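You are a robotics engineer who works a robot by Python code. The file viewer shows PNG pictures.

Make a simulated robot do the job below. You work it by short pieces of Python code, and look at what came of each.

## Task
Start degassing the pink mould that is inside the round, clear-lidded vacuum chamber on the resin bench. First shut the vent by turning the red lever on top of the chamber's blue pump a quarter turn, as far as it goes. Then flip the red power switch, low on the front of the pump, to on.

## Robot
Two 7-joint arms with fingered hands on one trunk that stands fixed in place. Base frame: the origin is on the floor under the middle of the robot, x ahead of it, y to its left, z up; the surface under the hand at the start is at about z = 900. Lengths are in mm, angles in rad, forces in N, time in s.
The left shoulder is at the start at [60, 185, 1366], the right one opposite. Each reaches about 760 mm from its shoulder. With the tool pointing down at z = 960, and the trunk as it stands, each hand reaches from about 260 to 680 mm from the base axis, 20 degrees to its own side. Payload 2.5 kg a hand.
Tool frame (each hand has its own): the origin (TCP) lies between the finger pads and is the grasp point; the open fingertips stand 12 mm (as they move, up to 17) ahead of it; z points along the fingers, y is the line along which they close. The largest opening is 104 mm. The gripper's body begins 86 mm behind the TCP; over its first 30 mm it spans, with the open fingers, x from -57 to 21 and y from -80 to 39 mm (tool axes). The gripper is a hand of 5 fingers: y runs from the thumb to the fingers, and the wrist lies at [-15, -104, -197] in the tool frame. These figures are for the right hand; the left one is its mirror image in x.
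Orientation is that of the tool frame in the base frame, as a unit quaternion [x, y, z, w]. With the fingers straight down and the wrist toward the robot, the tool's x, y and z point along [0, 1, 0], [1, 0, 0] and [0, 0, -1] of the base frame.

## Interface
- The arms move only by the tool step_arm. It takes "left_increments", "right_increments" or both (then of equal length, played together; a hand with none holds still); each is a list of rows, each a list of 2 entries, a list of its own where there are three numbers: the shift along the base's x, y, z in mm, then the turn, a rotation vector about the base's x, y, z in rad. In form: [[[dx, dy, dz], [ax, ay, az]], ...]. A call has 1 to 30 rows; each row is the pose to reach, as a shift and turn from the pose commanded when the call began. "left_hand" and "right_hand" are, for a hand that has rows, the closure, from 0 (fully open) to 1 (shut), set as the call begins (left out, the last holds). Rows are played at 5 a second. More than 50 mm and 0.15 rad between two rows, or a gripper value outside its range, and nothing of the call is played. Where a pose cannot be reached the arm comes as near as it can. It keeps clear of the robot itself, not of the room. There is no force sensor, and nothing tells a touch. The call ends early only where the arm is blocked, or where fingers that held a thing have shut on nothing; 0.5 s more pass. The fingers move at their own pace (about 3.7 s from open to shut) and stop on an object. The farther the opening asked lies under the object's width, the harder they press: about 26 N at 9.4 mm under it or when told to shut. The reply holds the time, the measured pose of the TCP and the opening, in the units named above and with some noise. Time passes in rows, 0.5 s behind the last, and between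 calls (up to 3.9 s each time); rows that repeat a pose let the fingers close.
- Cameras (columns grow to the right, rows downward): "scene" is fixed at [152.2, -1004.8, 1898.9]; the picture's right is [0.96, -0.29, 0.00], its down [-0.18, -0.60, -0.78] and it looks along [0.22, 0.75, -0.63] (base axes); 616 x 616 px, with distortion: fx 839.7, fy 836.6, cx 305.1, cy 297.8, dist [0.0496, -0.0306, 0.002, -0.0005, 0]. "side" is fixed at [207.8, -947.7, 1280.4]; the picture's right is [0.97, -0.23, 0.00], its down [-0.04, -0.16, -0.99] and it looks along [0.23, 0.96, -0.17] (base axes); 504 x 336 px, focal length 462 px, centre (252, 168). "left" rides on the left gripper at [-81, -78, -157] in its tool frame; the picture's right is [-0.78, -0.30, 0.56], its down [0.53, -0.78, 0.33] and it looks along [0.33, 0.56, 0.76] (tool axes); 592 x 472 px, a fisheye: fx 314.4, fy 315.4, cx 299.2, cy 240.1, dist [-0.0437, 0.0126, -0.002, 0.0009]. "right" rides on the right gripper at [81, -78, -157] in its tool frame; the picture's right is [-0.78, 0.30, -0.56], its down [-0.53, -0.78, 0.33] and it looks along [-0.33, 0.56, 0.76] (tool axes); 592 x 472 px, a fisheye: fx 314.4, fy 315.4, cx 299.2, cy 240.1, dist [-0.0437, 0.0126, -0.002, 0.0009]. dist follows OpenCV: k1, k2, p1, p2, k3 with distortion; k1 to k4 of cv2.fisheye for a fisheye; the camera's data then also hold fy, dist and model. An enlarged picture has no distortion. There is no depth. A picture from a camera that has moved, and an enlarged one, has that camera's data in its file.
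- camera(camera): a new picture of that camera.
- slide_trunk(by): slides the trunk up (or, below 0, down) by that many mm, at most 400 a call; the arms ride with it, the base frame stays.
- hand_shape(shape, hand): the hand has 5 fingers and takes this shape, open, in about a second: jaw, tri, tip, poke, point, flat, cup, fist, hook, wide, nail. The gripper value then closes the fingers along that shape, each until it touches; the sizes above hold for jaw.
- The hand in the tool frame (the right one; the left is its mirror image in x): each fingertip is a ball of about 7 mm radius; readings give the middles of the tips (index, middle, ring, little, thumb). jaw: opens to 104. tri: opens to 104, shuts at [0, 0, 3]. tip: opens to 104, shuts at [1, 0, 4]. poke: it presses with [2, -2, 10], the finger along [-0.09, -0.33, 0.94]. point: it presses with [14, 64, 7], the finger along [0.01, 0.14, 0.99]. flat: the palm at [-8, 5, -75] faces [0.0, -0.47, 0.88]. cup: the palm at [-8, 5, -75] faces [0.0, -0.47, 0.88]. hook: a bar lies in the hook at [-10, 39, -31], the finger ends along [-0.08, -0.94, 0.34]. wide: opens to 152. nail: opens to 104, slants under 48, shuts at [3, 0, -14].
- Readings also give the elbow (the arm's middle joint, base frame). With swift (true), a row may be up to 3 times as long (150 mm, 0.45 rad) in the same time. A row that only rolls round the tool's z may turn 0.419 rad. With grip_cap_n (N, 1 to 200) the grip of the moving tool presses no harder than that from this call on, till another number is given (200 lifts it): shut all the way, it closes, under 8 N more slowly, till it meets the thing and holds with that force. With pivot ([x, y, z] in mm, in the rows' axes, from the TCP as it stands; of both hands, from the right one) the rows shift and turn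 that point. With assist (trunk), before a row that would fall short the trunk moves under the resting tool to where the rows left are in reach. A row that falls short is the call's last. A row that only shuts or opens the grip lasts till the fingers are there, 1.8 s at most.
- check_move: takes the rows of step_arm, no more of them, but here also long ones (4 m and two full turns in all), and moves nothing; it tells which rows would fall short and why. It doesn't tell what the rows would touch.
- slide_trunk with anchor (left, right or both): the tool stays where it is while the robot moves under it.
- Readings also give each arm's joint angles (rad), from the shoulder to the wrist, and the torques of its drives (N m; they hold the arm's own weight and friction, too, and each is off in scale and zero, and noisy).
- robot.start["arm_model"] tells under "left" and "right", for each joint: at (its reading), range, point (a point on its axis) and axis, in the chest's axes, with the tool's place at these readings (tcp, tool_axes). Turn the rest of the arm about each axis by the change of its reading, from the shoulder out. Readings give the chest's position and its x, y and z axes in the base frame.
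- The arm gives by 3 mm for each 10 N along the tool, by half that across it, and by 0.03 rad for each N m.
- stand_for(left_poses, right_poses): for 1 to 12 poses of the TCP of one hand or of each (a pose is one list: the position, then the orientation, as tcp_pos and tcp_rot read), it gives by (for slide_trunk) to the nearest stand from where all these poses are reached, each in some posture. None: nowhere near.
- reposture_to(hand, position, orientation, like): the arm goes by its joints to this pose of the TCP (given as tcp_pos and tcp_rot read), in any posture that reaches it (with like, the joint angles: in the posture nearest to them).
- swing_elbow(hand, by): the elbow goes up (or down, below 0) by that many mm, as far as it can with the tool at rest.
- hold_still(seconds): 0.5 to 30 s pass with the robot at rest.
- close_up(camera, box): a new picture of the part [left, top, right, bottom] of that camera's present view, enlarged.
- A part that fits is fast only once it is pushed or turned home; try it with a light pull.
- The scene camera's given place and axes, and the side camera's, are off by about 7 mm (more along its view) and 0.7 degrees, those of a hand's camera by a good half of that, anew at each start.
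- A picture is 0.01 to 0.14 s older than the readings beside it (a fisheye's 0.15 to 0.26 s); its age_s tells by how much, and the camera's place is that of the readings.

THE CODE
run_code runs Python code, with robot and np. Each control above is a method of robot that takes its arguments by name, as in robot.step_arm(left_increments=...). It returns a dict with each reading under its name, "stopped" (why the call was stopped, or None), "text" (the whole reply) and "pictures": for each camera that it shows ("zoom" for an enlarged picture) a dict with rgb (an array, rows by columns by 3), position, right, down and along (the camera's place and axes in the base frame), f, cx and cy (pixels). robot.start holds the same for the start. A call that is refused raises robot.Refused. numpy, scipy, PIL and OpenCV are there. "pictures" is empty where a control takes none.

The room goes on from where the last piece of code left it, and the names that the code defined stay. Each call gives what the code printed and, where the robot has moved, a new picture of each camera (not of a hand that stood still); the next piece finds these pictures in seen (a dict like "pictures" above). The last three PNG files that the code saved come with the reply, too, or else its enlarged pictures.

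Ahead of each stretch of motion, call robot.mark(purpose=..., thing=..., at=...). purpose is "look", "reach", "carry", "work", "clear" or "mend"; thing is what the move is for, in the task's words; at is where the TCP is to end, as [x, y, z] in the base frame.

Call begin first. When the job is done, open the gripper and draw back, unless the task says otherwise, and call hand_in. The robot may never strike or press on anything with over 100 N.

Request:
begin()

```text
The code runs in /workdir/runs/start0.
t: 0.0
left_tcp_pos: [531.7, 9.6, 1297.9]
left_tcp_rot: [0.708, 0.706, 0.0, 0.0]
left_grip_width: 103.5
left_shape: jaw
left_fingertips: [[-6.0, 58.4, 2.9], [11.2, 58.6, 3.3], [28.1, 59.6, 0.8], [42.6, 58.2, -19.4], [-0.2, -58.4, 2.2]]
left_joint angles: [1.309, 0.023, -0.649, 1.466, 0.435, -1.976, 0.709]
left_joint torques: [9.95, -1.02, 2.78, 3.04, -0.42, 0.54, 0.03]
left_elbow: [324.5, 177.6, 1309.7]
right_tcp_pos: [334.4, -413.0, 1235.2]
right_tcp_rot: [0.707, 0.707, -0.001, 0.0]
right_grip_width: 103.7
right_shape: jaw
right_fingertips: [[5.3, 58.2, 3.4], [-10.9, 59.0, 4.4], [-27.4, 59.3, -0.2], [-43.3, 57.2, -19.1], [0.4, -59.0, 1.6]]
right_joint angles: [-0.204, 1.045, 0.932, 2.079, 1.278, -1.74, 0.07]
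right_joint torques: [4.7, 6.39, 5.17, 1.12, -0.05, 0.73, -0.01]
right_elbow: [49.1, -427.7, 1242.8]
trunk travel left (down, up): [-761.0, 179.0]
chest position: [0.3, -0.2, 1366.5]
chest axes: [[1.0, -0.0004, 0.0], [0.0004, 1.0, 0.0], [0.0, 0.0, 1.0]]
at 0 s; pictures: scene, right, left, side
```

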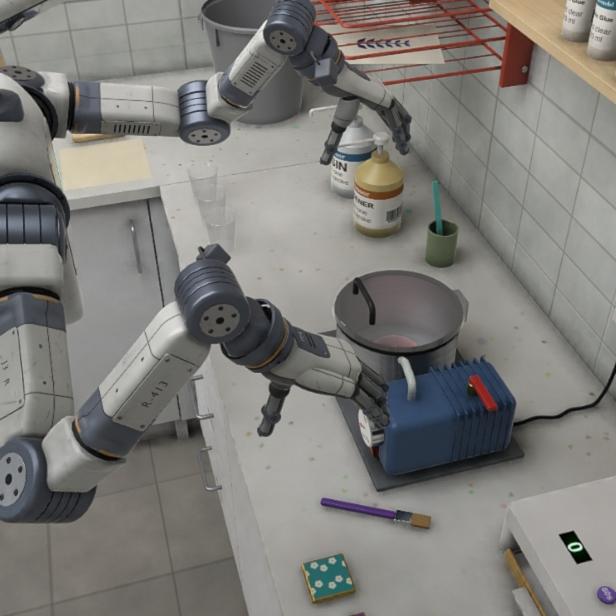

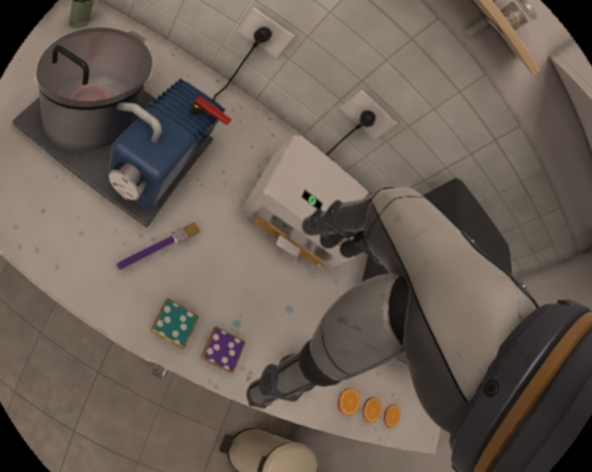

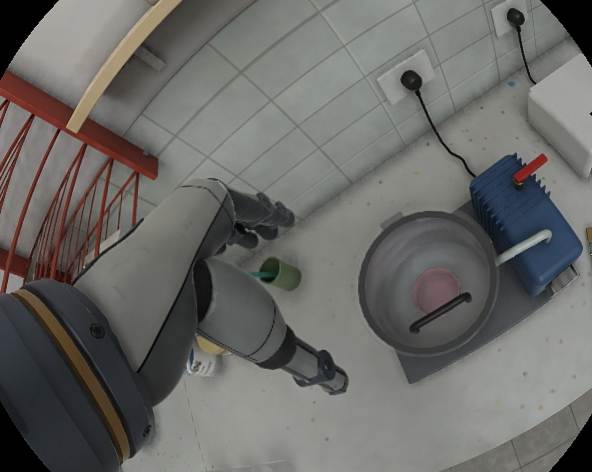

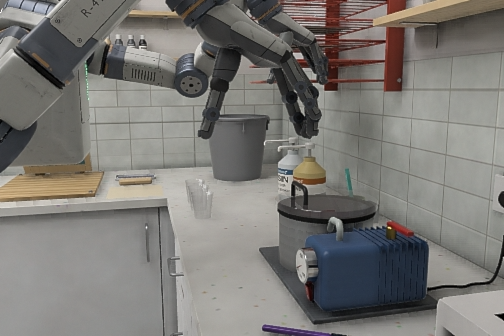

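```python
from PIL import Image
import json
def save(p,name):
    Image.fromarray(p['rgb']).save(name)
def meta(p): return {k:(np.round(v,4).tolist() if isinstance(v,(np.ndarray,list,float)) else v) for k,v in p.items() if k!='rgb'}
for k,p in robot.start['pictures'].items(): print(k,meta(p))
print(robot.start['arm_model'])
Z={}
Z['scene']=robot.close_up(camera='scene',box=[350,335,530,515])['pictures']['zoom']
Z['side']=robot.close_up(camera='side',box=[285,200,445,330])['pictures']['zoom']
Z['right']=robot.close_up(camera='right',box=[90,70,250,230])['pictures']['zoom']
for k in Z: save(Z[k],k+'_z.png'); print(k,meta(Z[k]),Z[k]['rgb'].shape)
```

```text
scene {'position': [152.2, -1004.8, 1898.9], 'right': [0.9584, -0.2854, 0.0], 'down': [-0.1791, -0.6014, -0.7786], 'along': [0.2222, 0.7462, -0.6275], 'f': 839.7, 'cx': 305.1, 'cy': 297.8, 'fy': 836.6, 'dist': [0.0496, -0.0306, 0.002, -0.0005, 0.0], 'model': 'radial', 'age_s': 0.12}
right {'position': [255.9, -333.0, 1391.3], 'right': [0.2958, -0.7765, 0.5564], 'down': [-0.7768, -0.5345, -0.333], 'along': [0.556, -0.3337, -0.7613], 'f': 314.4, 'cx': 299.2, 'cy': 240.1, 'fy': 315.4, 'dist': [-0.0437, 0.0126, -0.002, 0.0009], 'model': 'fisheye', 'age_s': 0.168}
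left {'position': [452.7, -70.9, 1456.0], 'right': [-0.2969, -0.7755, -0.557], 'down': [-0.7765, 0.5357, -0.3318], 'along': [0.5558, 0.334, -0.7613], 'f': 314.4, 'cx': 299.2, 'cy': 240.1, 'fy': 315.4, 'dist': [-0.0437, 0.0126, -0.002, 0.0009], 'model': 'fisheye', 'age_s': 0.202}
side {'position': [207.8, -947.7, 1280.4], 'right': [0.9723, -0.2339, 0.0], 'down': [-0.0392, -0.1631, -0.9858], 'along': [0.2306, 0.9585, -0.1677], 'f': 461.6, 'cx': 252.0, 'cy': 168.0, 'age_s': 0.115}
{'left': {'at': [1.30917, 0.02199, -0.64909, 1.46573, 0.43389, -1.97659, 0.7093], 'range': [[-1.15192, 2.96706], [-0.40143, 2.56563], [-2.56563, 2.56563], [0.03491, 2.51327], [-2.86234, 2.86234], [-2.00713, 2.00713], [-3.00197, 3.00197]], 'point': [[60.0, 126.2, 0.0], [60.0, 185.0, 0.0], [138.2, 186.8, -20.9], [325.1, 178.8, -54.5], [370.4, 130.7, -0.1], [426.8, 24.9, 129.8], [459.9, 24.9, 85.9]], 'axis': [[0.0, -1.0, 0.0], [0.2587, 0.0, 0.966], [-0.9657, -0.0219, 0.2586], [-0.1395, -0.7965, -0.5884], [-0.319, 0.5986, -0.7348], [-0.5206, -0.7585, -0.3919], [-0.6017, 0.0003, 0.7987]], 'slides': [False, False, False, False, False, False, False], 'tcp': [531.2, 9.8, -67.5], 'tool_axes': [[0.0005, 1.0, 0.0], [1.0, -0.0005, -0.0001], [-0.0001, 0.0, -1.0]]}, 'right': {'at': [-0.20508, 1.04563, 0.93201, 2.07781, 1.2781, -1.74062, 0.06981], 'range': [[-1.15192, 2.96706], [-0.40143, 2.56563], [-2.56563, 2.56563], [0.03491, 2.51327], [-2.86234, 2.86234], [-2.00713, 2.00713], [-3.00197, 3.00197]], 'point': [[60.0, -126.2, 0.0], [60.0, -185.0, 0.0], [51.7, -255.1, -39.8], [46.9, -426.7, -121.4], [109.0, -440.0, -64.1], [229.9, -428.0, 64.4], [263.0, -428.0, 20.5]], 'axis': [[0.0, -1.0, 0.0], [-0.979, 0.0, 0.2036], [-0.1021, -0.8652, -0.4909], [-0.6809, -0.2989, 0.6685], [0.6835, 0.0683, 0.7267], [0.0552, -0.9976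, 0.0418], [0.6018, -0.0002, -0.7986]], 'slides': [False, False, False, False, False, False, False], 'tcp': [334.3, -413.0, -132.8], 'tool_axes': [[0.0005, 1.0, 0.0001], [1.0, -0.0005, 0.0], [0.0, 0.0001, -1.0]]}}
scene {'position': [152.2, -1004.8, 1898.9], 'right': [0.9584, -0.2854, 0.0], 'down': [-0.1791, -0.6014, -0.7786], 'along': [0.2222, 0.7462, -0.6275], 'f': 2875.8, 'cx': -152.6, 'cy': -127.1, 'age_s': 0.12} (616, 616, 3)
side {'position': [207.8, -947.7, 1280.4], 'right': [0.9723, -0.2339, 0.0], 'down': [-0.0392, -0.1631, -0.9858], 'along': [0.2306, 0.9585, -0.1677], 'f': 1193.0, 'cx': -40.1, 'cy': -82.7, 'age_s': 0.115} (336, 504, 3)
right {'position': [255.9, -333.0, 1391.3], 'right': [0.2958, -0.7765, 0.5564], 'down': [-0.7768, -0.5345, -0.333], 'along': [0.556, -0.3337, -0.7613], 'f': 757.2, 'cx': 711.6, 'cy': 596.4, 'age_s': 0.168} (592, 592, 3)
at 0 s; pictures: scene_z.png, side_z.png, right_z.png
```

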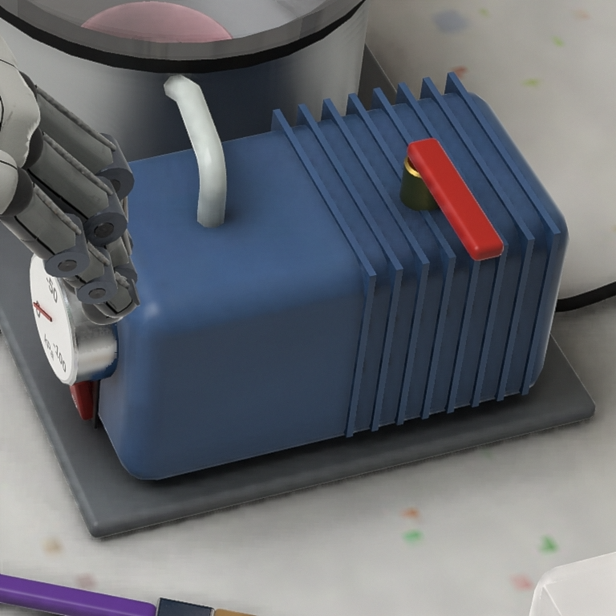

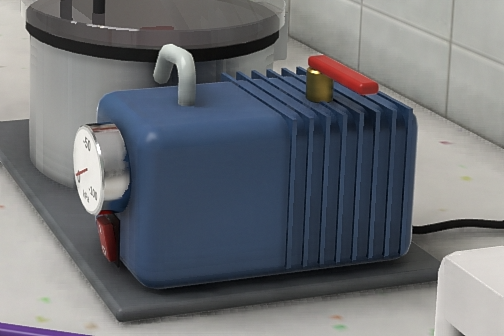

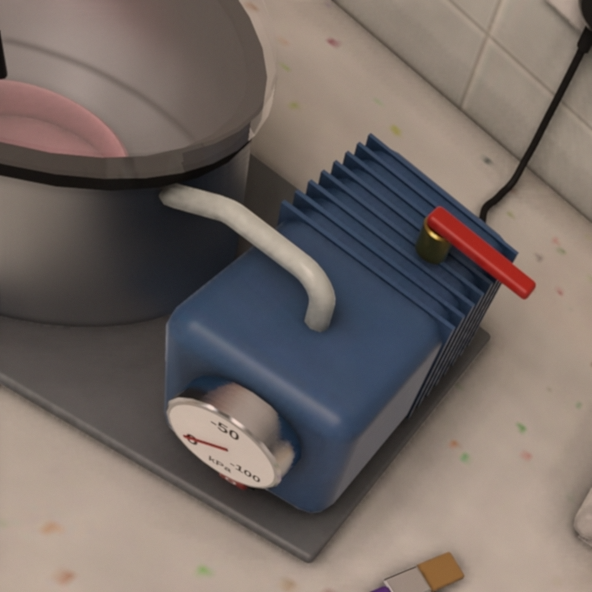

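```python
Z['left']=robot.close_up(camera='left',box=[450,135,592,305])['pictures']['zoom']
Z['side_sw']=robot.close_up(camera='side',box=[275,245,350,315])['pictures']['zoom']
Z['scene_sw']=robot.close_up(camera='scene',box=[345,400,415,480])['pictures']['zoom']
for k in ['left','side_sw','scene_sw']: save(Z[k],k+'_z.png'); print(k,meta(Z[k]),Z[k]['rgb'].shape)
```

```text
left {'position': [452.7, -70.9, 1456.0], 'right': [-0.2969, -0.7755, -0.557], 'down': [-0.7765, 0.5357, -0.3318], 'along': [0.5558, 0.334, -0.7613], 'f': 582.4, 'cx': -307.0, 'cy': 362.0, 'age_s': 0.202} (592, 592, 3)
side_sw {'position': [207.8, -947.7, 1280.4], 'right': [0.9723, -0.2339, 0.0], 'down': [-0.0392, -0.1631, -0.9858], 'along': [0.2306, 0.9585, -0.1677], 'f': 2215.6, 'cx': -38.4, 'cy': -369.6, 'age_s': 0.115} (336, 504, 3)
scene_sw {'position': [152.2, -1004.8, 1898.9], 'right': [0.9584, -0.2854, 0.0], 'down': [-0.1791, -0.6014, -0.7786], 'along': [0.2222, 0.7462, -0.6275], 'f': 6475.7, 'cx': -268.6, 'cy': -789.1, 'age_s': 0.12} (616, 616, 3)
at 0 s; pictures: left_z.png, side_sw_z.png, scene_sw_z.png
```

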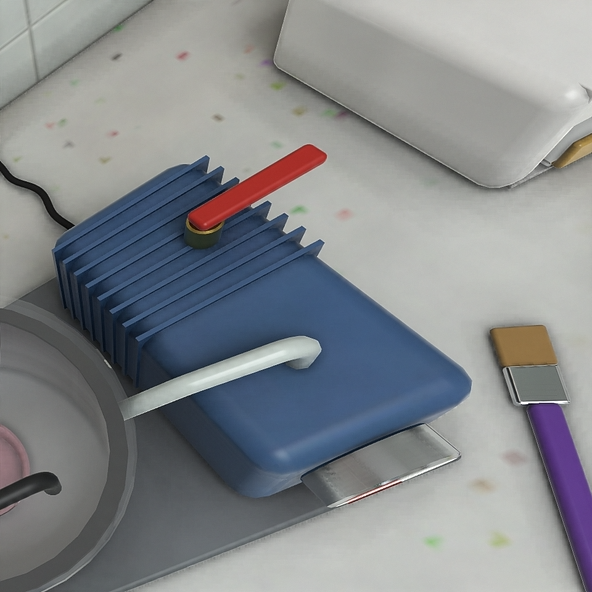

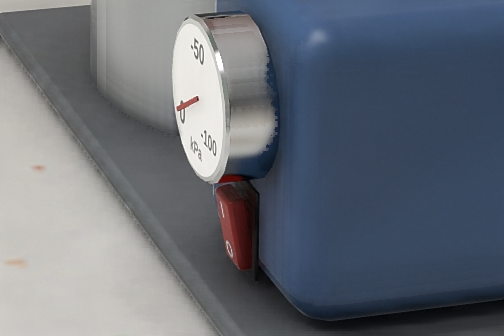

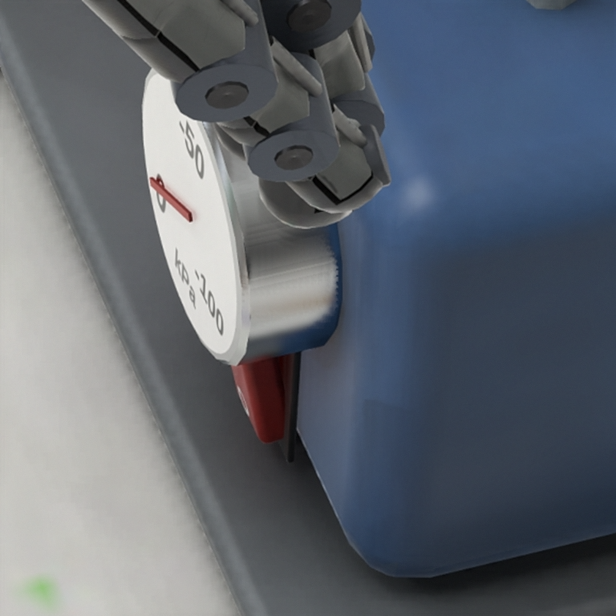

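```python
from scipy.spatial.transform import Rotation as R
from scipy.optimize import least_squares
def ray(p,u,v):
    d=np.array(p['right'])*(u-p['cx'])/p['f']+np.array(p['down'])*(v-p['cy'])/p['f']+np.array(p['along'])
    return np.array(p['position'],float),d/np.linalg.norm(d)
def tri(rays):
    A=np.zeros((3,3));b=np.zeros(3)
    for o,d in rays:
        M=np.eye(3)-np.outer(d,d);A+=M;b+=M@o
    x=np.linalg.solve(A,b)
    return x,[round(float(np.linalg.norm(np.cross(x-o,d))),1) for o,d in rays]
obs={
'tip':{'scene':(488,250),'right':(531,287),'left':(318,150),'side':(370,84)},
'root':{'scene':(421,142),'right':(434,212),'left':(193,218),'side':(316,56)},
'f1r':{'scene':(371,276),'right':(450,329),'left':(323,241),'side':(293,120)},
'f1l':{'scene':(276,110),'right':(284,202),'left':(134,339),'side':(222,72)},
'f8r':{'scene':(556,232),'right':(516,252),'left':(207,156),'side':(408,107)},
'f8l':{'scene':(452,73),'right':(372,135),'left':(53,249)},
'matfr':{'scene':(97,531),'right':(310,556),'side':(119,312)},
'matbr':{'scene':(594,408),'right':(489,337)},
'hose':{'scene':(211,222),'right':(317,324),'side':(186,103)},
'gauge':{'scene':(52,320),'right':(227,450),'side':(87,169)},
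}
for k,o in obs.items():
    x,e=tri([ray(Z[c],*uv) for c,uv in o.items()]);print(k,x.round(1),e)
Z['scene_l']=robot.close_up(camera='scene',box=[440,350,530,440])['pictures']['zoom']
Z['right_l']=robot.close_up(camera='right',box=[170,70,245,145])['pictures']['zoom']
Z['left_l']=robot.close_up(camera='left',box=[490,140,565,215])['pictures']['zoom']
for k in ['scene_l','right_l','left_l']: save(Z[k],k+'_z.png')
```

```text
tip [ 628.1 -301.2 1046.8] [4.8, 5.0, 3.4, 3.7]
root [ 629.3 -235.7 1046.3] [5.0, 5.9, 1.9, 3.2]
f1r [ 588.9 -278.5 1019.2] [6.3, 6.8, 2.6, 2.8]
f1l [ 590.5 -173.9 1019.5] [6.4, 5.7, 2.8, 2.8]
f8r [ 673.8 -278.5 1020.6] [5.8, 5.5, 2.9, 2.9]
f8l [ 676.6 -175.1 1017. ] [6.5, 3.6, 3.3]
matfr [ 471.9 -282.8  902.5] [7.0, 8.0, 1.8]
matbr [ 713.8 -282.7  895.6] [6.7, 6.7]
hose [ 539.3 -226.3 1016.5] [5.7, 7.5, 3.1]
gauge [ 468.2 -227.4  977.5] [6.8, 8.2, 2.0]
at 0 s; pictures: scene_l_z.png, right_l_z.png, left_l_z.png
```

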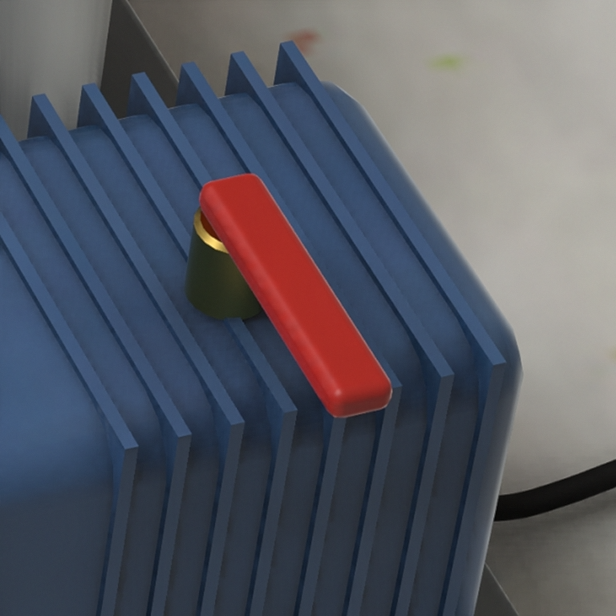

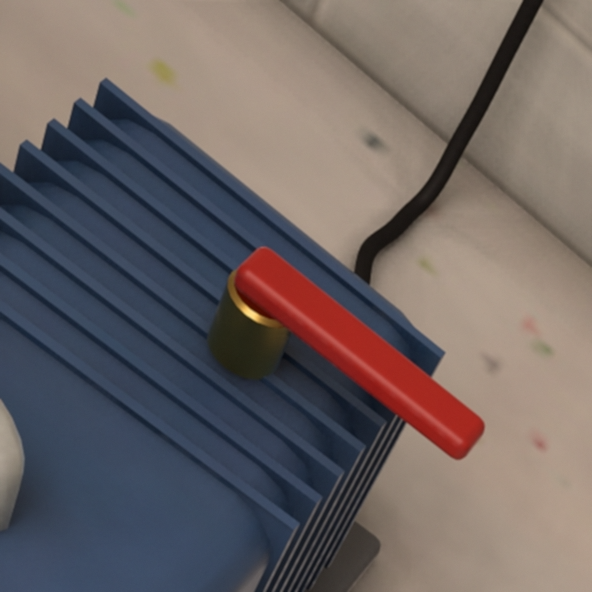

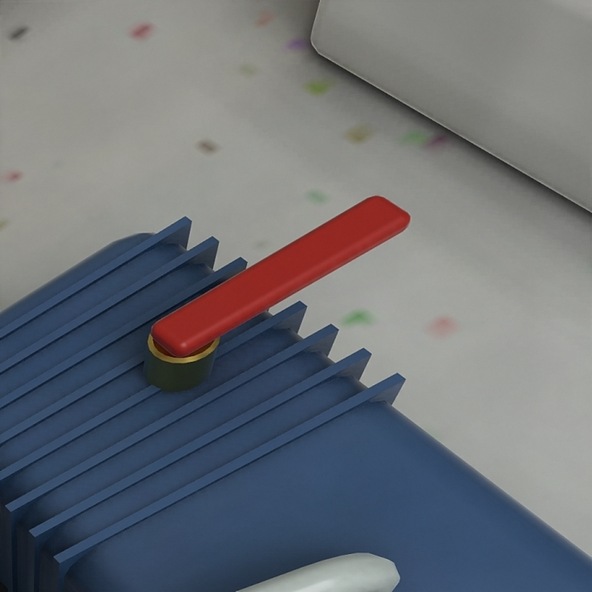

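```python
Z['scene_rh']=robot.close_up(camera='scene',box=[230,290,410,470])['pictures']['zoom']
Z['scene_lh']=robot.close_up(camera='scene',box=[290,40,430,180])['pictures']['zoom']
Z['side_h']=robot.close_up(camera='side',box=[180,40,345,150])['pictures']['zoom']
import cv2
def proj(p,X):
    d=np.array(X,float)-np.array(p['position'])
    z=d@np.array(p['along'])
    return np.array([p['cx']+p['f']*(d@np.array(p['right']))/z,p['cy']+p['f']*(d@np.array(p['down']))/z])
S=robot.start
def tips(r,h):
    return np.array(r[h+'_tcp_pos'])+R.from_quat(r[h+'_tcp_rot']).apply(np.array(r[h+'_fingertips']))
def overlay(p,pts,name,rad=7,scale=1.5):
    im=cv2.resize(p['rgb'],None,fx=scale,fy=scale,interpolation=cv2.INTER_CUBIC)
    for X in pts:
        uv=proj(p,X); z=(np.array(X)-np.array(p['position']))@np.array(p['along'])
        cv2.circle(im,tuple(int(round(a*scale)) for a in uv),max(1,int(rad*p['f']/z*scale)),(0,255,0),1)
    Image.fromarray(im).save(name)
T=np.vstack([tips(S,'right'),tips(S,'left')])
for k in ['scene_rh','scene_lh','side_h']:
    overlay(Z[k],T,k+'_z.png'); print(k,[ (proj(Z[k],X)*1.5).round().tolist() for X in T])
```

```text
scene_rh [[667.0, 591.0], [696.0, 647.0], [726.0, 688.0], [748.0, 682.0], [138.0, 719.0], [848.0, -712.0], [827.0, -739.0], [810.0, -774.0], [792.0, -859.0], [451.0, -666.0]]
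scene_lh [[462.0, 2412.0], [500.0, 2484.0], [538.0, 2537.0], [566.0, 2529.0], [-219.0, 2577.0], [695.0, 735.0], [668.0, 701.0], [646.0, 655.0], [623.0, 546.0], [184.0, 795.0]]
side_h [[528.0, 410.0], [551.0, 419.0], [575.0, 407.0], [590.0, 335.0], [95.0, 414.0], [646.0, 195.0], [633.0, 197.0], [622.0, 192.0], [610.0, 151.0], [404.0, 193.0]]
at 0 s; pictures: scene_rh_z.png, scene_lh_z.png, side_h_z.png
```

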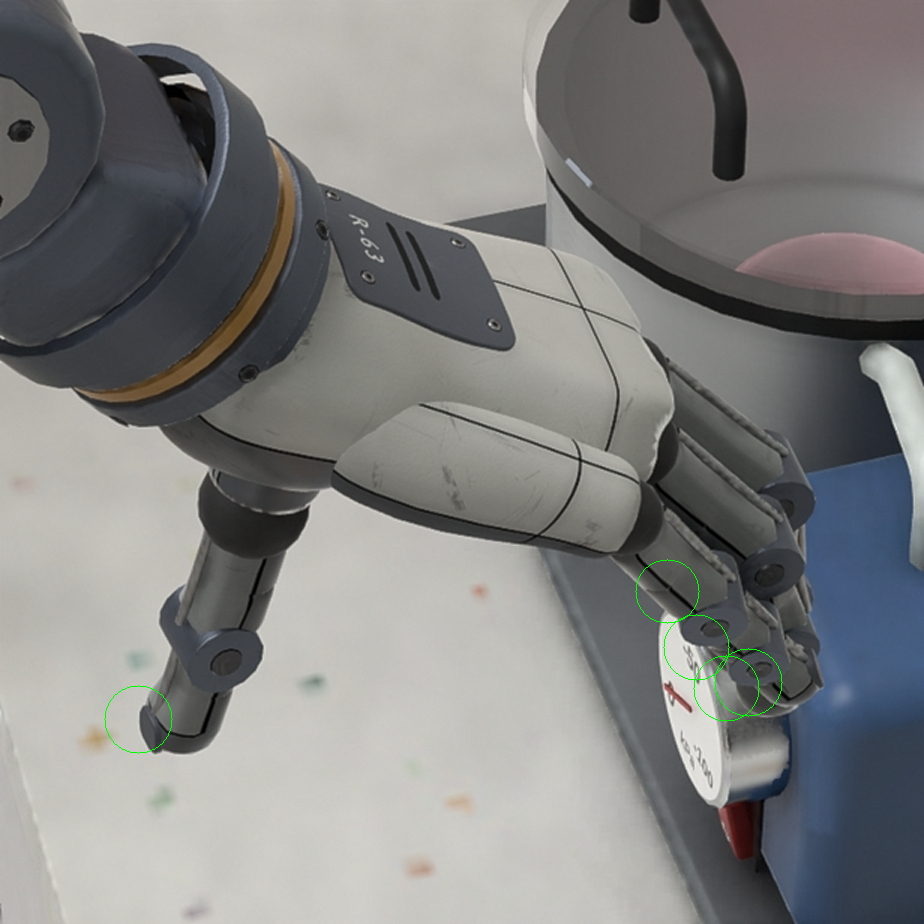

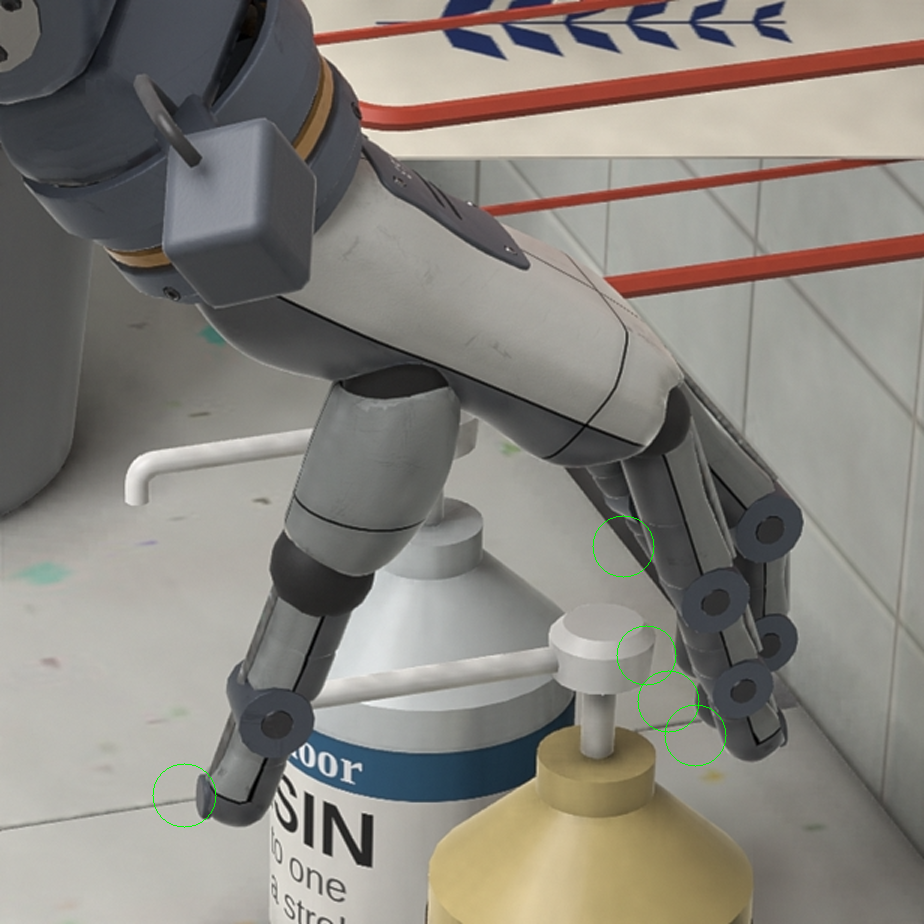

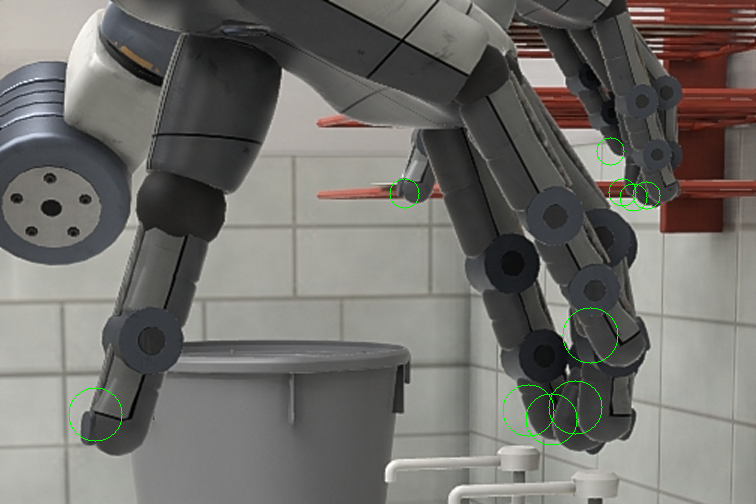

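```python
Z['right_h']=robot.close_up(camera='right',box=[200,180,440,420])['pictures']['zoom']
Z['left_h']=robot.close_up(camera='left',box=[180,180,410,410])['pictures']['zoom']
for k,TT in [('right_h',T[:5]),('left_h',T[5:])]:
    overlay(Z[k],TT,k+'_z.png'); print(k,[ (proj(Z[k],X)*1.5).round().tolist() for X in TT])
Z['side_sw2']=robot.close_up(camera='side',box=[290,266,330,306])['pictures']['zoom']
overlay(Z['side_sw2'],[], 'side_sw2.png',scale=2)
```

```text
right_h [[397.0, 148.0], [446.0, 184.0], [508.0, 213.0], [610.0, 230.0], [235.0, 682.0]]
left_h [[422.0, 158.0], [365.0, 200.0], [303.0, 232.0], [194.0, 243.0], [593.0, 726.0]]
at 0 s; pictures: right_h_z.png, left_h_z.png, side_sw2.png
```

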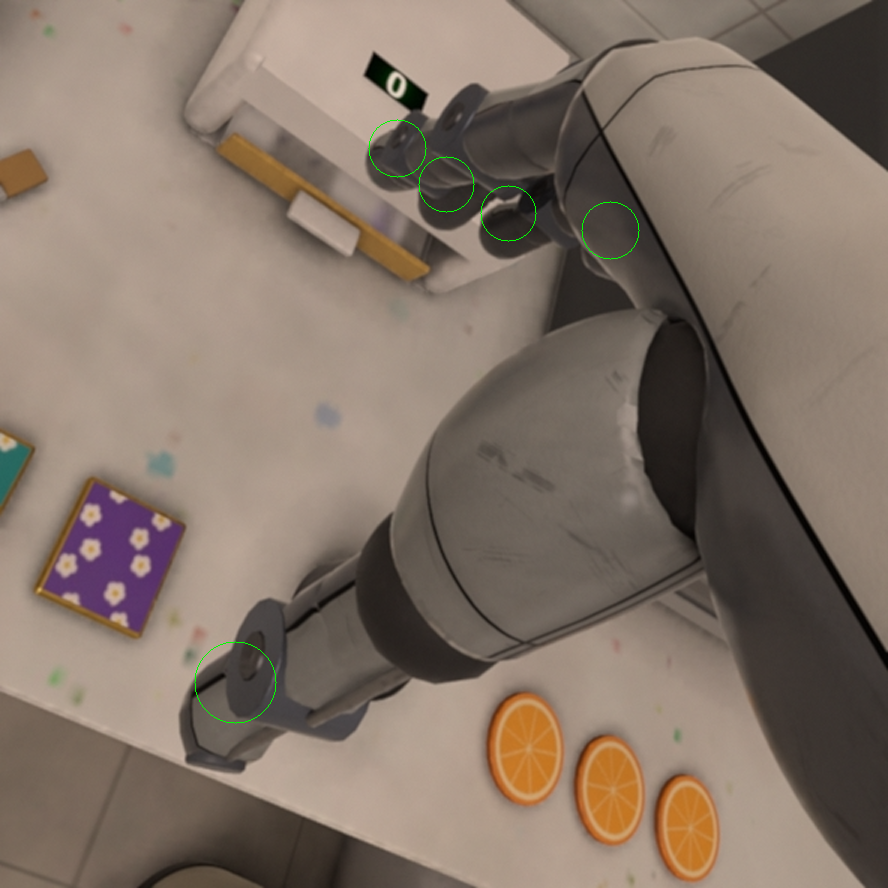

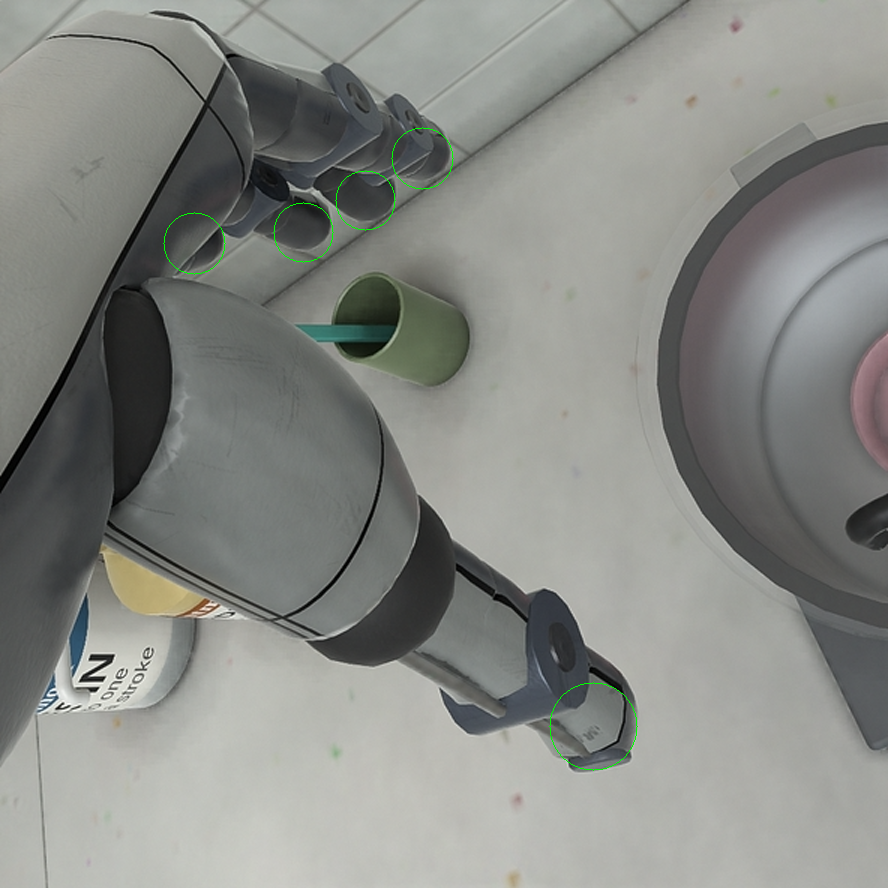

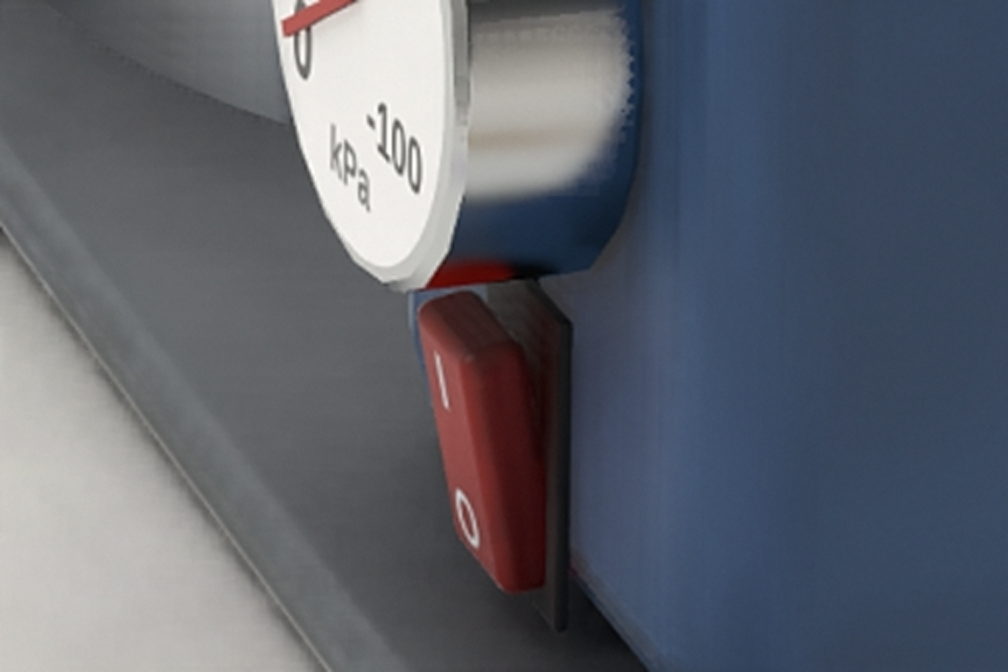

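```python
CAMS=['scene','side','right','left']
def camof(k): return k.split('_')[0]
def corr(p,c):
    M=np.array([p['right'],p['down'],p['along']],float).T
    M2=M@R.from_rotvec(c[:3]).as_matrix()
    q=dict(p);q['position']=np.array(p['position'])+M@c[3:6];q['right'],q['down'],q['along']=M2.T
    return q
ctrl=[('scene_rh',T[4],(182,722)),('scene_rh',T[3],(787,682)),('scene_lh',T[9],(236,796)),('scene_lh',T[5],(753,733)),
('side_h',T[4],(120,427)),('side_h',T[3],(618,344)),('side_h',T[0],(550,420)),('side_h',T[9],(415,188)),('side_h',T[5],(659,191)),
('right_h',T[0],(394,163)),('right_h',T[1],(447,201)),('right_h',T[2],(507,231)),('right_h',T[4],(222,722)),
('left_h',T[5],(421,151)),('left_h',T[6],(365,193)),('left_h',T[7],(303,222)),('left_h',T[9],(592,720))]
ctrl=[(k,X,np.array(uv)/1.5) for k,X,uv in ctrl]
obs={
'tip':{'scene_l':(361,396),'right_l':(473,437),'left_l':(395,204),'side':(368,84)},
'root':{'scene_l':(229,179),'right_l':(254,257),'left_l':(167,336),'side':(316,56)},
'f1r':{'scene_l':(129,447),'right_l':(296,528),'left_l':(403,376),'side':(293,120)},
'f1l':{'scene':(276,110),'right':(284,202),'left_l':(57,559),'side':(222,72)},
'f8r':{'scene_l':(498,364),'right_l':(443,355),'left_l':(189,219),'side':(408,107)},
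'f8l':{'scene_l':(286,42),'right_l':(104,81),'left':(53,249)},
'matfr':{'scene':(97,531),'right':(310,556),'side':(119,312)},
'hose':{'scene':(211,220),'right':(317,322),'side':(186,103)},
'gauge':{'scene_sw':(189,215),'right':(227,450),'side_sw':(197,100)},
}
def BA(obs,ctrl):
    names=list(obs)
    X0=np.array([tri([ray(Z[c],*uv) for c,uv in obs[n].items()])[0] for n in names])
    def res(x):
        C={c:x[6*i:6*i+6] for i,c in enumerate(CAMS)};X=x[24:].reshape(-1,3);r=[]
        for c in CAMS:
            s=1 if c in('scene','side') else .6
            r+=list(C[c][:3]/(0.009*s))+list(C[c][3:]/(np.array([5,5,8])*s))
        cache={}
        def e(k,P,uv,sig):
            if k not in cache: cache[k]=corr(Z[k],C[camof(k)])
            p=cache[k];z=(P-p['position'])@p['along']
            return list((proj(p,P)-uv)*z/p['f']/sig)
        for n,P in zip(names,X):
            for k,uv in obs[n].items(): r+=e(k,P,np.array(uv),.6)
        for k,P,uv in ctrl: r+=e(k,P,uv,1.0)
        return np.array(r)
    s=least_squares(res,np.r_[np.zeros(24),X0.ravel()],x_scale=np.r_[np.tile([.01]*3+[5]*3,4),np.ones(X0.size)*5])
    print('rms',np.sqrt(np.mean(s.fun**2)),np.abs(s.fun).max())
    return {c:s.x[6*i:6*i+6] for i,c in enumerate(CAMS)},dict(zip(names,s.x[24:].reshape(-1,3)))
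C,P=BA(obs,ctrl)
for c in C: print(c,np.degrees(C[c][:3]).round(2),C[c][3:].round(1))
for n in P: print(n,P[n].round(1))
def cz(k): return corr(Z[k],C[camof(k)])
def onplane(k,u,v,ax,val):
    o,d=ray(cz(k),u,v);return o+d*(val-o[ax])/d[ax]
yc=P['gauge'][1]
for n,uv,y in [('I',(441,380),yc),('O',(467,518),yc),('gauge bottom front',(400,291),yc),('sw top near',(468,358),yc-10),('sw top far',(419,303),yc+10),('sw bot near',(505,592),yc-10),('plate near top',(567,322),yc-14),('plate near bot',(560,630),yc-14)]:
    print(n,onplane('side_sw2',uv[0]/2,uv[1]/2,1,y).round(1))
print('gauge top',onplane('side_sw',193,15,1,yc).round(1))
print('lever edges',[onplane('left_l',*uv,2,P['tip'][2]-2).round(1) for uv in [(372,196),(409,224),(154,325),(185,355)]])
print('lever edges',[onplane('scene_l',*uv,2,P['tip'][2]-1).round(1) for uv in [(206,184),(256,175),(336,402),(390,388)]])
```

```text
rms 0.5663617319281177 1.5217908270688565
scene [-0.07 -0.59  0.07] [ 0.5 -1.4 -1.7]
side [-0.41  0.01  0.19] [-6.  -6.9  6.2]
right [ 0.31 -0.13 -0.21] [ 1.2 -3.1  2.7]
left [0.04 0.25 0.  ] [-0.7  1.7 -0.8]
tip [ 620.7 -299.7 1050.7]
root [ 621.6 -235.2 1050.7]
f1r [ 582.5 -277.7 1023.7]
f1l [ 583.1 -174.4 1023.9]
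f8r [ 666.  -277.7 1024.6]
f8l [ 666.5 -174.8 1025. ]
matfr [ 465.6 -281.9  907. ]
hose [ 532.  -225.8 1021.3]
gauge [ 461.4 -227.2  981.7]
I [ 471.7 -227.2  938.4]
O [ 474.8 -227.2  922.7]
gauge bottom front [ 467.  -227.2  948.7]
sw top near [ 470.8 -237.2  945.3]
sw top far [ 472.9 -217.2  942.4]
sw bot near [ 475.3 -237.2  919.2]
plate near top [ 479.9 -241.2  950. ]
plate near bot [ 479.9 -241.2  916.4]
gauge top [ 459.4 -227.2 1013.4]
lever edges [array([ 628.1, -299.4, 1048.7]), array([ 614.3, -298.5, 1048.7]), array([ 627.7, -235.9, 1048.7]), array([ 613.5, -234.9, 1048.7])]
lever edges [array([ 616.7, -233.8, 1049.7]), array([ 627.9, -234.4, 1049.7]), array([ 615.1, -299. , 1049.7]), array([ 627.3, -298.6, 1049.7])]
at 0 s; pictures: none, as the robot has not moved
```

```python
AM=S['arm_model']['right']
def fk(q,chest=np.array([0,0,1366.5])):
    Rm=np.eye(3);t=np.zeros(3);pts=[]
    for i in range(7):
        p=np.array(AM['point'][i]);a=np.array(AM['axis'][i]);a=a/np.linalg.norm(a)
        pts.append(Rm@p+t+chest)
        Ri=R.from_rotvec(a*(q[i]-AM['at'][i])).as_matrix()
        t=t+Rm@(p-Ri@p);Rm=Rm@Ri
    return Rm@np.array(AM['tcp'])+t+chest,R.from_matrix(Rm@np.array(AM['tool_axes']).T),np.array(pts)
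R0=R.from_matrix(np.array([[0,1,0],[1,0,0],[0,0,-1]]).T)
def Rz(d): return R.from_euler('z',d,degrees=True)
def Ry(d): return R.from_euler('y',d,degrees=True)
def Rx(d): return R.from_euler('x',d,degrees=True)
cur=[np.array(S['right_tcp_pos']),R.from_quat(S['right_tcp_rot'])]
def rows(poses,base=None):
    b=base or cur
    return [[(np.array(p)-b[0]).tolist(),(r*b[1].inv()).as_rotvec().tolist()] for p,r in poses]
PIV=np.array([621.4,-241.0,1048.0])
def lev(a,r=45): return PIV+Rz(a).apply([0,-r,0])
for t0,t1 in [(0,0),(8,10)]:
    poses=[(lev(0)+[0,0,50],Ry(-t0)*R0)]+[(lev(a),Ry(-(t0+(t1-t0)*abs(a)/93))*Rz(a)*R0) for a in np.linspace(0,-93,7)]
    print(t0,t1,robot.check_move(right_increments=rows(poses))['text'])
poses=[(lev(0)+[0,0,50],Ry(-8)*R0)]+[(lev(a),Ry(-(8+(22)*abs(a)/93))*Rz(a*.5)*R0) for a in np.linspace(0,93,7)]
print(robot.check_move(right_increments=rows(poses))['text'])
Z['scene_full']=robot.close_up(camera='scene',box=[0,0,616,616])['pictures']['zoom']
for n,uv in [('edge',(207,380)),('edge',(265,600)),('brush a',(322,502)),('brush b',(430,522)),('coaster',(330,578))]:
    print(n,onplane('scene_full',*uv,2,900).round())
print('hose top',onplane('side',175,44,1,-205).round(), 'lever bottom',onplane('side',368,94,1,-299.7).round(1),'post',onplane('side',320,85,1,-241).round(1))
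print('box corner',tri([ray(cz('scene'),545,590),ray(cz('side'),447,255)]))
```

```text
0 0 every row is in reach
right fingertips at the last pose, as now bent (base frame): [[579.0, -297.0, 1043.0], [562.0, -297.0, 1042.0], [545.0, -296.0, 1046.0], [530.0, -293.0, 1065.0], [580.0, -180.0, 1044.0]]
8 10 every row is in reach
right fingertips at the last pose, as now bent (base frame): [[580.0, -297.0, 1044.0], [563.0, -297.0, 1040.0], [546.0, -296.0, 1041.0], [528.0, -293.0, 1057.0], [580.0, -180.0, 1044.0]]
every row is in reach
right fingertips at the last pose, as now bent (base frame): [[699.0, -192.0, 1061.0], [710.0, -203.0, 1067.0], [719.0, -215.0, 1076.0], [718.0, -227.0, 1098.0], [632.0, -281.0, 1024.0]]
edge [271.  24. 900.]
edge [ 265. -403.  900.]
brush a [ 383. -273.  900.]
brush b [ 520. -350.  900.]
coaster [ 357. -396.  900.]
hose top [ 532. -205. 1057.] lever bottom [ 621.5 -299.7 1044.6] post [ 622.8 -241.  1031.9]
box corner (array([ 591.21111285, -425.10272754,  999.03258132]), [0.9, 0.9])
at 0 s; pictures: scene, side, 020_zoom.png
```

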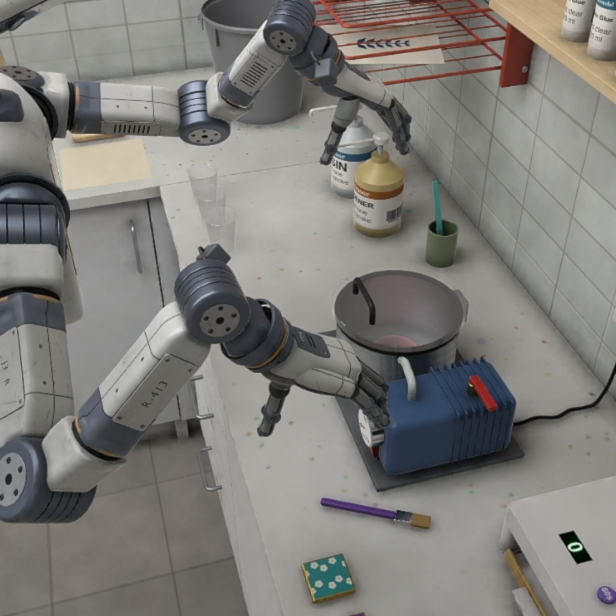

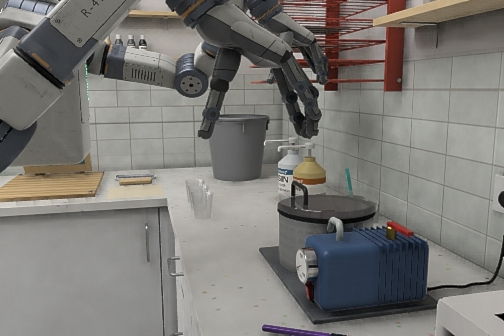

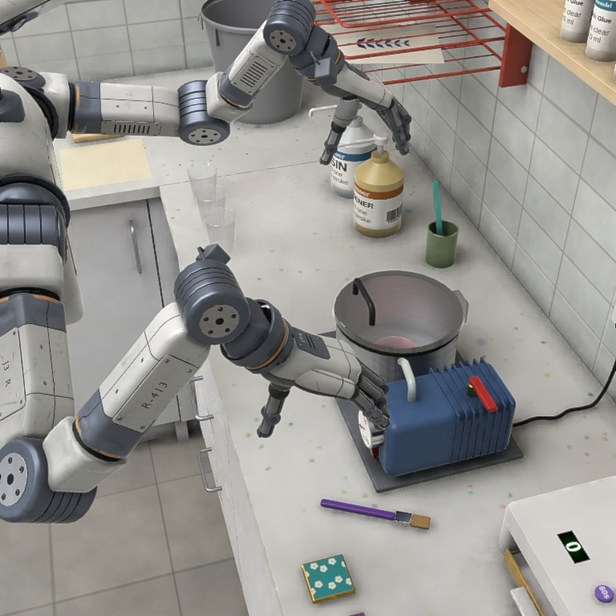

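```python
lo,hi=np.array(AM['range']).T
def ik(p,r,q0,w=0.5):
    def f(q):
        a,b,_=fk(q);return np.r_[a-p,(b*r.inv()).as_rotvec()*200,(q-q0)*w,(q-(lo+hi)/2)/(hi-lo)*0.6]
    s=least_squares(f,np.clip(q0,lo+.051,hi-.051),bounds=(lo+.05,hi-.05));return s.x,np.linalg.norm(s.fun[:6])
def interp(a,b,n):
    rv=(b[1]*a[1].inv()).as_rotvec()
    return [(np.array(a[0])+(np.array(b[0])-np.array(a[0]))*s,R.from_rotvec(rv*s)*a[1]) for s in np.linspace(0,1,n+1)[1:]]
def sim(poses,q,show=True):
    for p,r in poses:
        q,e=ik(p,r,q)
        if show: pts=fk(q)[2];print(np.round(p),q.round(2),round(e,1),'elb',pts[3].round(),'wr',pts[5].round())
    return q
q=sim(interp(cur,(lev(0),R0),8),np.array(S['right_joint angles']),False)
poses=[(lev(a),Ry(-(8*abs(a)/93))*Rz(a)*R0) for a in np.linspace(0,-93,7)]
q1=sim(poses,q)
TIPC=np.array([14,63,0.]);FD=np.array([.01,.14,.99]);FD/=np.linalg.norm(FD)
def swpose(yaw,pitch,roll,tip):
    # roll 0: tool x up (handshake)
    Rh=R.from_matrix(np.array([[0,0,1],[0,-1,0],[1,0,0]]).T)
    al=R.align_vectors([[0,0,1]],[FD])[0]
    r=Rz(yaw)*Ry(pitch)*Rx(roll)*Rh*al
    return np.array(tip)-r.apply(TIPC),r
HP={'lfMCP':(-50,20,-85),'lfPIP':(-48,0,-45),'rfPIP':(-30,7,-40),'palm':(-50,-50,-120),'cam':(81,-78,-157),'wrist':(-15,-104,-197),'ring':(-15,-71,-153),'thumb':(0,-20,-20)}
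for ypr in [(20,25,0),(20,25,15),(10,25,25),(30,22,20),(-20,22,-190),(-10,22,-195)]:
    ps=swpose(*ypr,[468,-227,938]);print(ypr,ps[0].round(),{k:(ps[0]+ps[1].apply(v)).round().tolist() for k,v in HP.items()}, 'turn',np.degrees((ps[1]*poses[-1][1].inv()).magnitude()).round())
    path=interp(poses[-1],ps,14);qq=sim(path[:-1],q1,False);sim(path[-1:],qq)
```

```text
[ 621. -286. 1048.] [ 0.89  0.52 -0.52  0.98  0.66 -1.05  0.1 ] 0.0 elb [ 257. -309. 1228.] wr [ 517. -301. 1245.]
[ 609. -284. 1048.] [ 0.8   0.51 -0.51  1.16  0.41 -1.15  0.51] 0.0 elb [ 244. -309. 1211.] wr [ 500. -271. 1243.]
[ 598. -280. 1048.] [ 0.76  0.47 -0.51  1.25  0.2  -1.3   0.85] 0.0 elb [ 241. -298. 1200.] wr [ 492. -239. 1240.]
[ 589. -272. 1048.] [ 0.75  0.39 -0.52  1.26  0.03 -1.46  1.12] 0.0 elb [ 246. -279. 1194.] wr [ 492. -207. 1239.]
[ 582. -262. 1048.] [ 0.78  0.3  -0.52  1.2  -0.09 -1.6   1.37] 0.0 elb [ 257. -255. 1194.] wr [ 501. -177. 1239.]
[ 577. -251. 1048.] [ 0.84  0.19 -0.5   1.07 -0.19 -1.72  1.6 ] 0.0 elb [ 271. -228. 1202.] wr [ 518. -152. 1240.]
[ 576. -239. 1048.] [ 0.94  0.09 -0.46  0.86 -0.24 -1.78  1.84] 0.0 elb [ 288. -200. 1221.] wr [ 540. -134. 1242.]
(20, 25, 0) [ 433. -173.  929.] {'lfMCP': [355.0, -235.0, 919.0], 'lfPIP': [378.0, -200.0, 905.0], 'rfPIP': [393.0, -201.0, 919.0], 'palm': [295.0, -189.0, 938.0], 'cam': [306.0, -161.0, 1074.0], 'wrist': [224.0, -169.0, 1006.0], 'ring': [274.0, -179.0, 985.0], 'thumb': [409.0, -164.0, 939.0]} turn 63.0
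[ 433. -173.  929.] [-0.29  0.31 -0.39  1.61 -1.22 -0.57  2.95] 0.0 elb [   3. -260. 1112.] wr [ 224. -169. 1006.]
(20, 25, 15) [ 440. -169.  944.] {'lfMCP': [354.0, -220.0, 928.0], 'lfPIP': [380.0, -184.0, 920.0], 'rfPIP': [395.0, -190.0, 932.0], 'palm': [302.0, -173.0, 963.0], 'cam': [325.0, -177.0, 1099.0], 'wrist': [238.0, -162.0, 1039.0], 'ring': [285.0, -172.0, 1012.0], 'thumb': [417.0, -160.0, 958.0]} turn 61.0
[ 440. -169.  944.] [-0.29  0.27 -0.34  1.74 -0.81 -0.63  2.74] 0.0 elb [   3. -251. 1110.] wr [ 237. -162. 1039.]
(10, 25, 25) [ 455. -166.  954.] {'lfMCP': [359.0, -191.0, 936.0], 'lfPIP': [393.0, -162.0, 932.0], 'rfPIP': [407.0, -173.0, 942.0], 'palm': [321.0, -139.0, 980.0], 'cam': [345.0, -170.0, 1113.0], 'wrist': [263.0, -125.0, 1061.0], 'ring': [306.0, -142.0, 1030.0], 'thumb': [435.0, -154.0, 970.0]} turn 61.0
[ 455. -166.  954.] [-0.18  0.22 -0.43  1.74 -0.75 -0.93  2.9 ] 0.0 elb [  31. -236. 1102.] wr [ 263. -125. 1061.]
(30, 22, 20) [ 432. -175.  949.] {'lfMCP': [354.0, -235.0, 927.0], 'lfPIP': [375.0, -195.0, 922.0], 'rfPIP': [391.0, -200.0, 934.0], 'palm': [295.0, -199.0, 964.0], 'cam': [318.0, -213.0, 1101.0], 'wrist': [230.0, -204.0, 1040.0], 'ring': [278.0, -205.0, 1013.0], 'thumb': [408.0, -170.0, 963.0]} turn 66.0
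[ 432. -175.  949.] [-0.37  0.26 -0.16  1.76 -0.4  -0.36  2.34] 0.0 elb [ -16. -251. 1115.] wr [ 230. -204. 1040.]
(-20, 22, -190) [ 449. -283.  964.] {'lfMCP': [406.0, -225.0, 1035.0], 'lfPIP': [430.0, -261.0, 1023.0], 'rfPIP': [430.0, -257.0, 1004.0], 'palm': [349.0, -272.0, 1061.0], 'cam': [256.0, -286.0, 960.0], 'wrist': [250.0, -287.0, 1067.0], 'ring': [300.0, -277.0, 1045.0], 'thumb': [424.0, -292.0, 975.0]} turn 172.0
[ 449. -283.  964.] [ 0.3   1.12 -1.24  1.76 -1.05 -0.59  0.65] 0.0 elb [ 107. -420. 1240.] wr [ 250. -287. 1067.]
(-10, 22, -195) [ 461. -283.  969.] {'lfMCP': [408.0, -230.0, 1036.0], 'lfPIP': [439.0, -261.0, 1027.0], 'rfPIP': [438.0, -259.0, 1007.0], 'palm': [363.0, -285.0, 1068.0], 'cam': [273.0, -326.0, 970.0], 'wrist': [269.0, -320.0, 1077.0], 'ring': [315.0, -302.0, 1053.0], 'thumb': [439.0, -296.0, 981.0]} turn 176.0
[ 461. -283.  969.] [ 0.36 -0.35  1.24  1.61  0.69 -1.5   2.95] 14.7 elb [ 158. -110. 1125.] wr [ 270. -338. 1066.]
at 0 s; pictures: none, as the robot has not moved
```

```python
LOG=[]
def show(r):
    print('t',r['t'],'stopped',r['stopped'],'tcp',r['right_tcp_pos'],'cmd',cur[0].round(1),'roterr',np.degrees((R.from_quat(r['right_tcp_rot'])*cur[1].inv()).as_rotvec()).round(2),'w',r['right_grip_width'])
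    print(' tips tool',r['right_fingertips']);print(' tips base',tips(r,'right').round(1).tolist())
    print(' q',r['right_joint angles'],'tau',r['right_joint torques'],'elbow',r['right_elbow'],'chest',r['chest position'])
def go(poses,**kw):
    r=robot.step_arm(right_increments=rows(poses),**kw)
    cur[0],cur[1]=np.array(poses[-1][0],float),poses[-1][1]
    LOG.append(r);show(r)
    if r['stopped']: print(r['text'])
    return r
def ease(n): 
    s=np.linspace(0,1,n+1)[1:];return 0.5*s+0.5*(3*s**2-2*s**3)
def bez(pts,s):
    pts=[np.array(p,float) for p in pts]
    while len(pts)>1: pts=[a+(b-a)*s for a,b in zip(pts[:-1],pts[1:])]
    return pts[0]
def curve(pts,r1,n):
    rv=(r1*cur[1].inv()).as_rotvec()
    return [(bez([cur[0]]+list(pts),s),R.from_rotvec(rv*s)*cur[1]) for s in ease(n)]
G=lev(0)+[0,0,1]
robot.mark(purpose='reach',thing='red lever on top of the pump',at=G.tolist())
r=robot.hand_shape(shape='tip',hand='right');show(r)
r=go(curve([G+[-30,-12,130],G+[0,0,35]],R0,13),right_hand=0.6)
```

```text
t 0.9 stopped None tcp [334.5, -412.9, 1235.3] cmd [ 334.4 -413.  1235.2] roterr [0. 0. 0.] w 103.4
 tips tool [[0.1, 58.6, 2.8], [-8.7, -4.8, -41.1], [-25.2, -8.5, -49.4], [-36.2, -8.6, -55.9], [0.4, -59.0, 1.6]]
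 tips base [[393.1, -412.8, 1232.4], [329.8, -421.5, 1276.4], [326.1, -438.0, 1284.7], [326.0, -449.0, 1291.3], [275.5, -412.5, 1233.8]]
 q [-0.206, 1.045, 0.932, 2.079, 1.278, -1.74, 0.07] tau [5.03, 6.26, 4.88, 1.04, -0.05, 0.67, -0.05] elbow [49.1, -427.7, 1242.8] chest [0.3, -0.2, 1366.5]
t 4.4 stopped None tcp [622.3, -285.5, 1081.6] cmd [ 621.4 -286.  1084. ] roterr [0.   0.16 0.  ] w 38.3
 tips tool [[0.4, 28.0, 3.8], [-9.2, -4.2, -47.4], [-25.3, -7.0, -55.2], [-36.9, -7.7, -62.1], [-0.2, -27.4, 2.4]]
 tips base [[650.3, -285.1, 1077.7], [618.2, -294.7, 1129.0], [615.5, -310.8, 1136.8], [614.8, -322.4, 1143.7], [594.9, -285.7, 1079.3]]
 q [0.934, 0.55, -0.541, 1.044, 0.689, -1.134, 0.131] tau [14.86, 1.89, 4.39, 2.87, -0.09, 0.72, -0.01] elbow [259.0, -315.3, 1241.7] chest [0.3, -0.2, 1366.7]
at 4 s; pictures: scene, right, side
```

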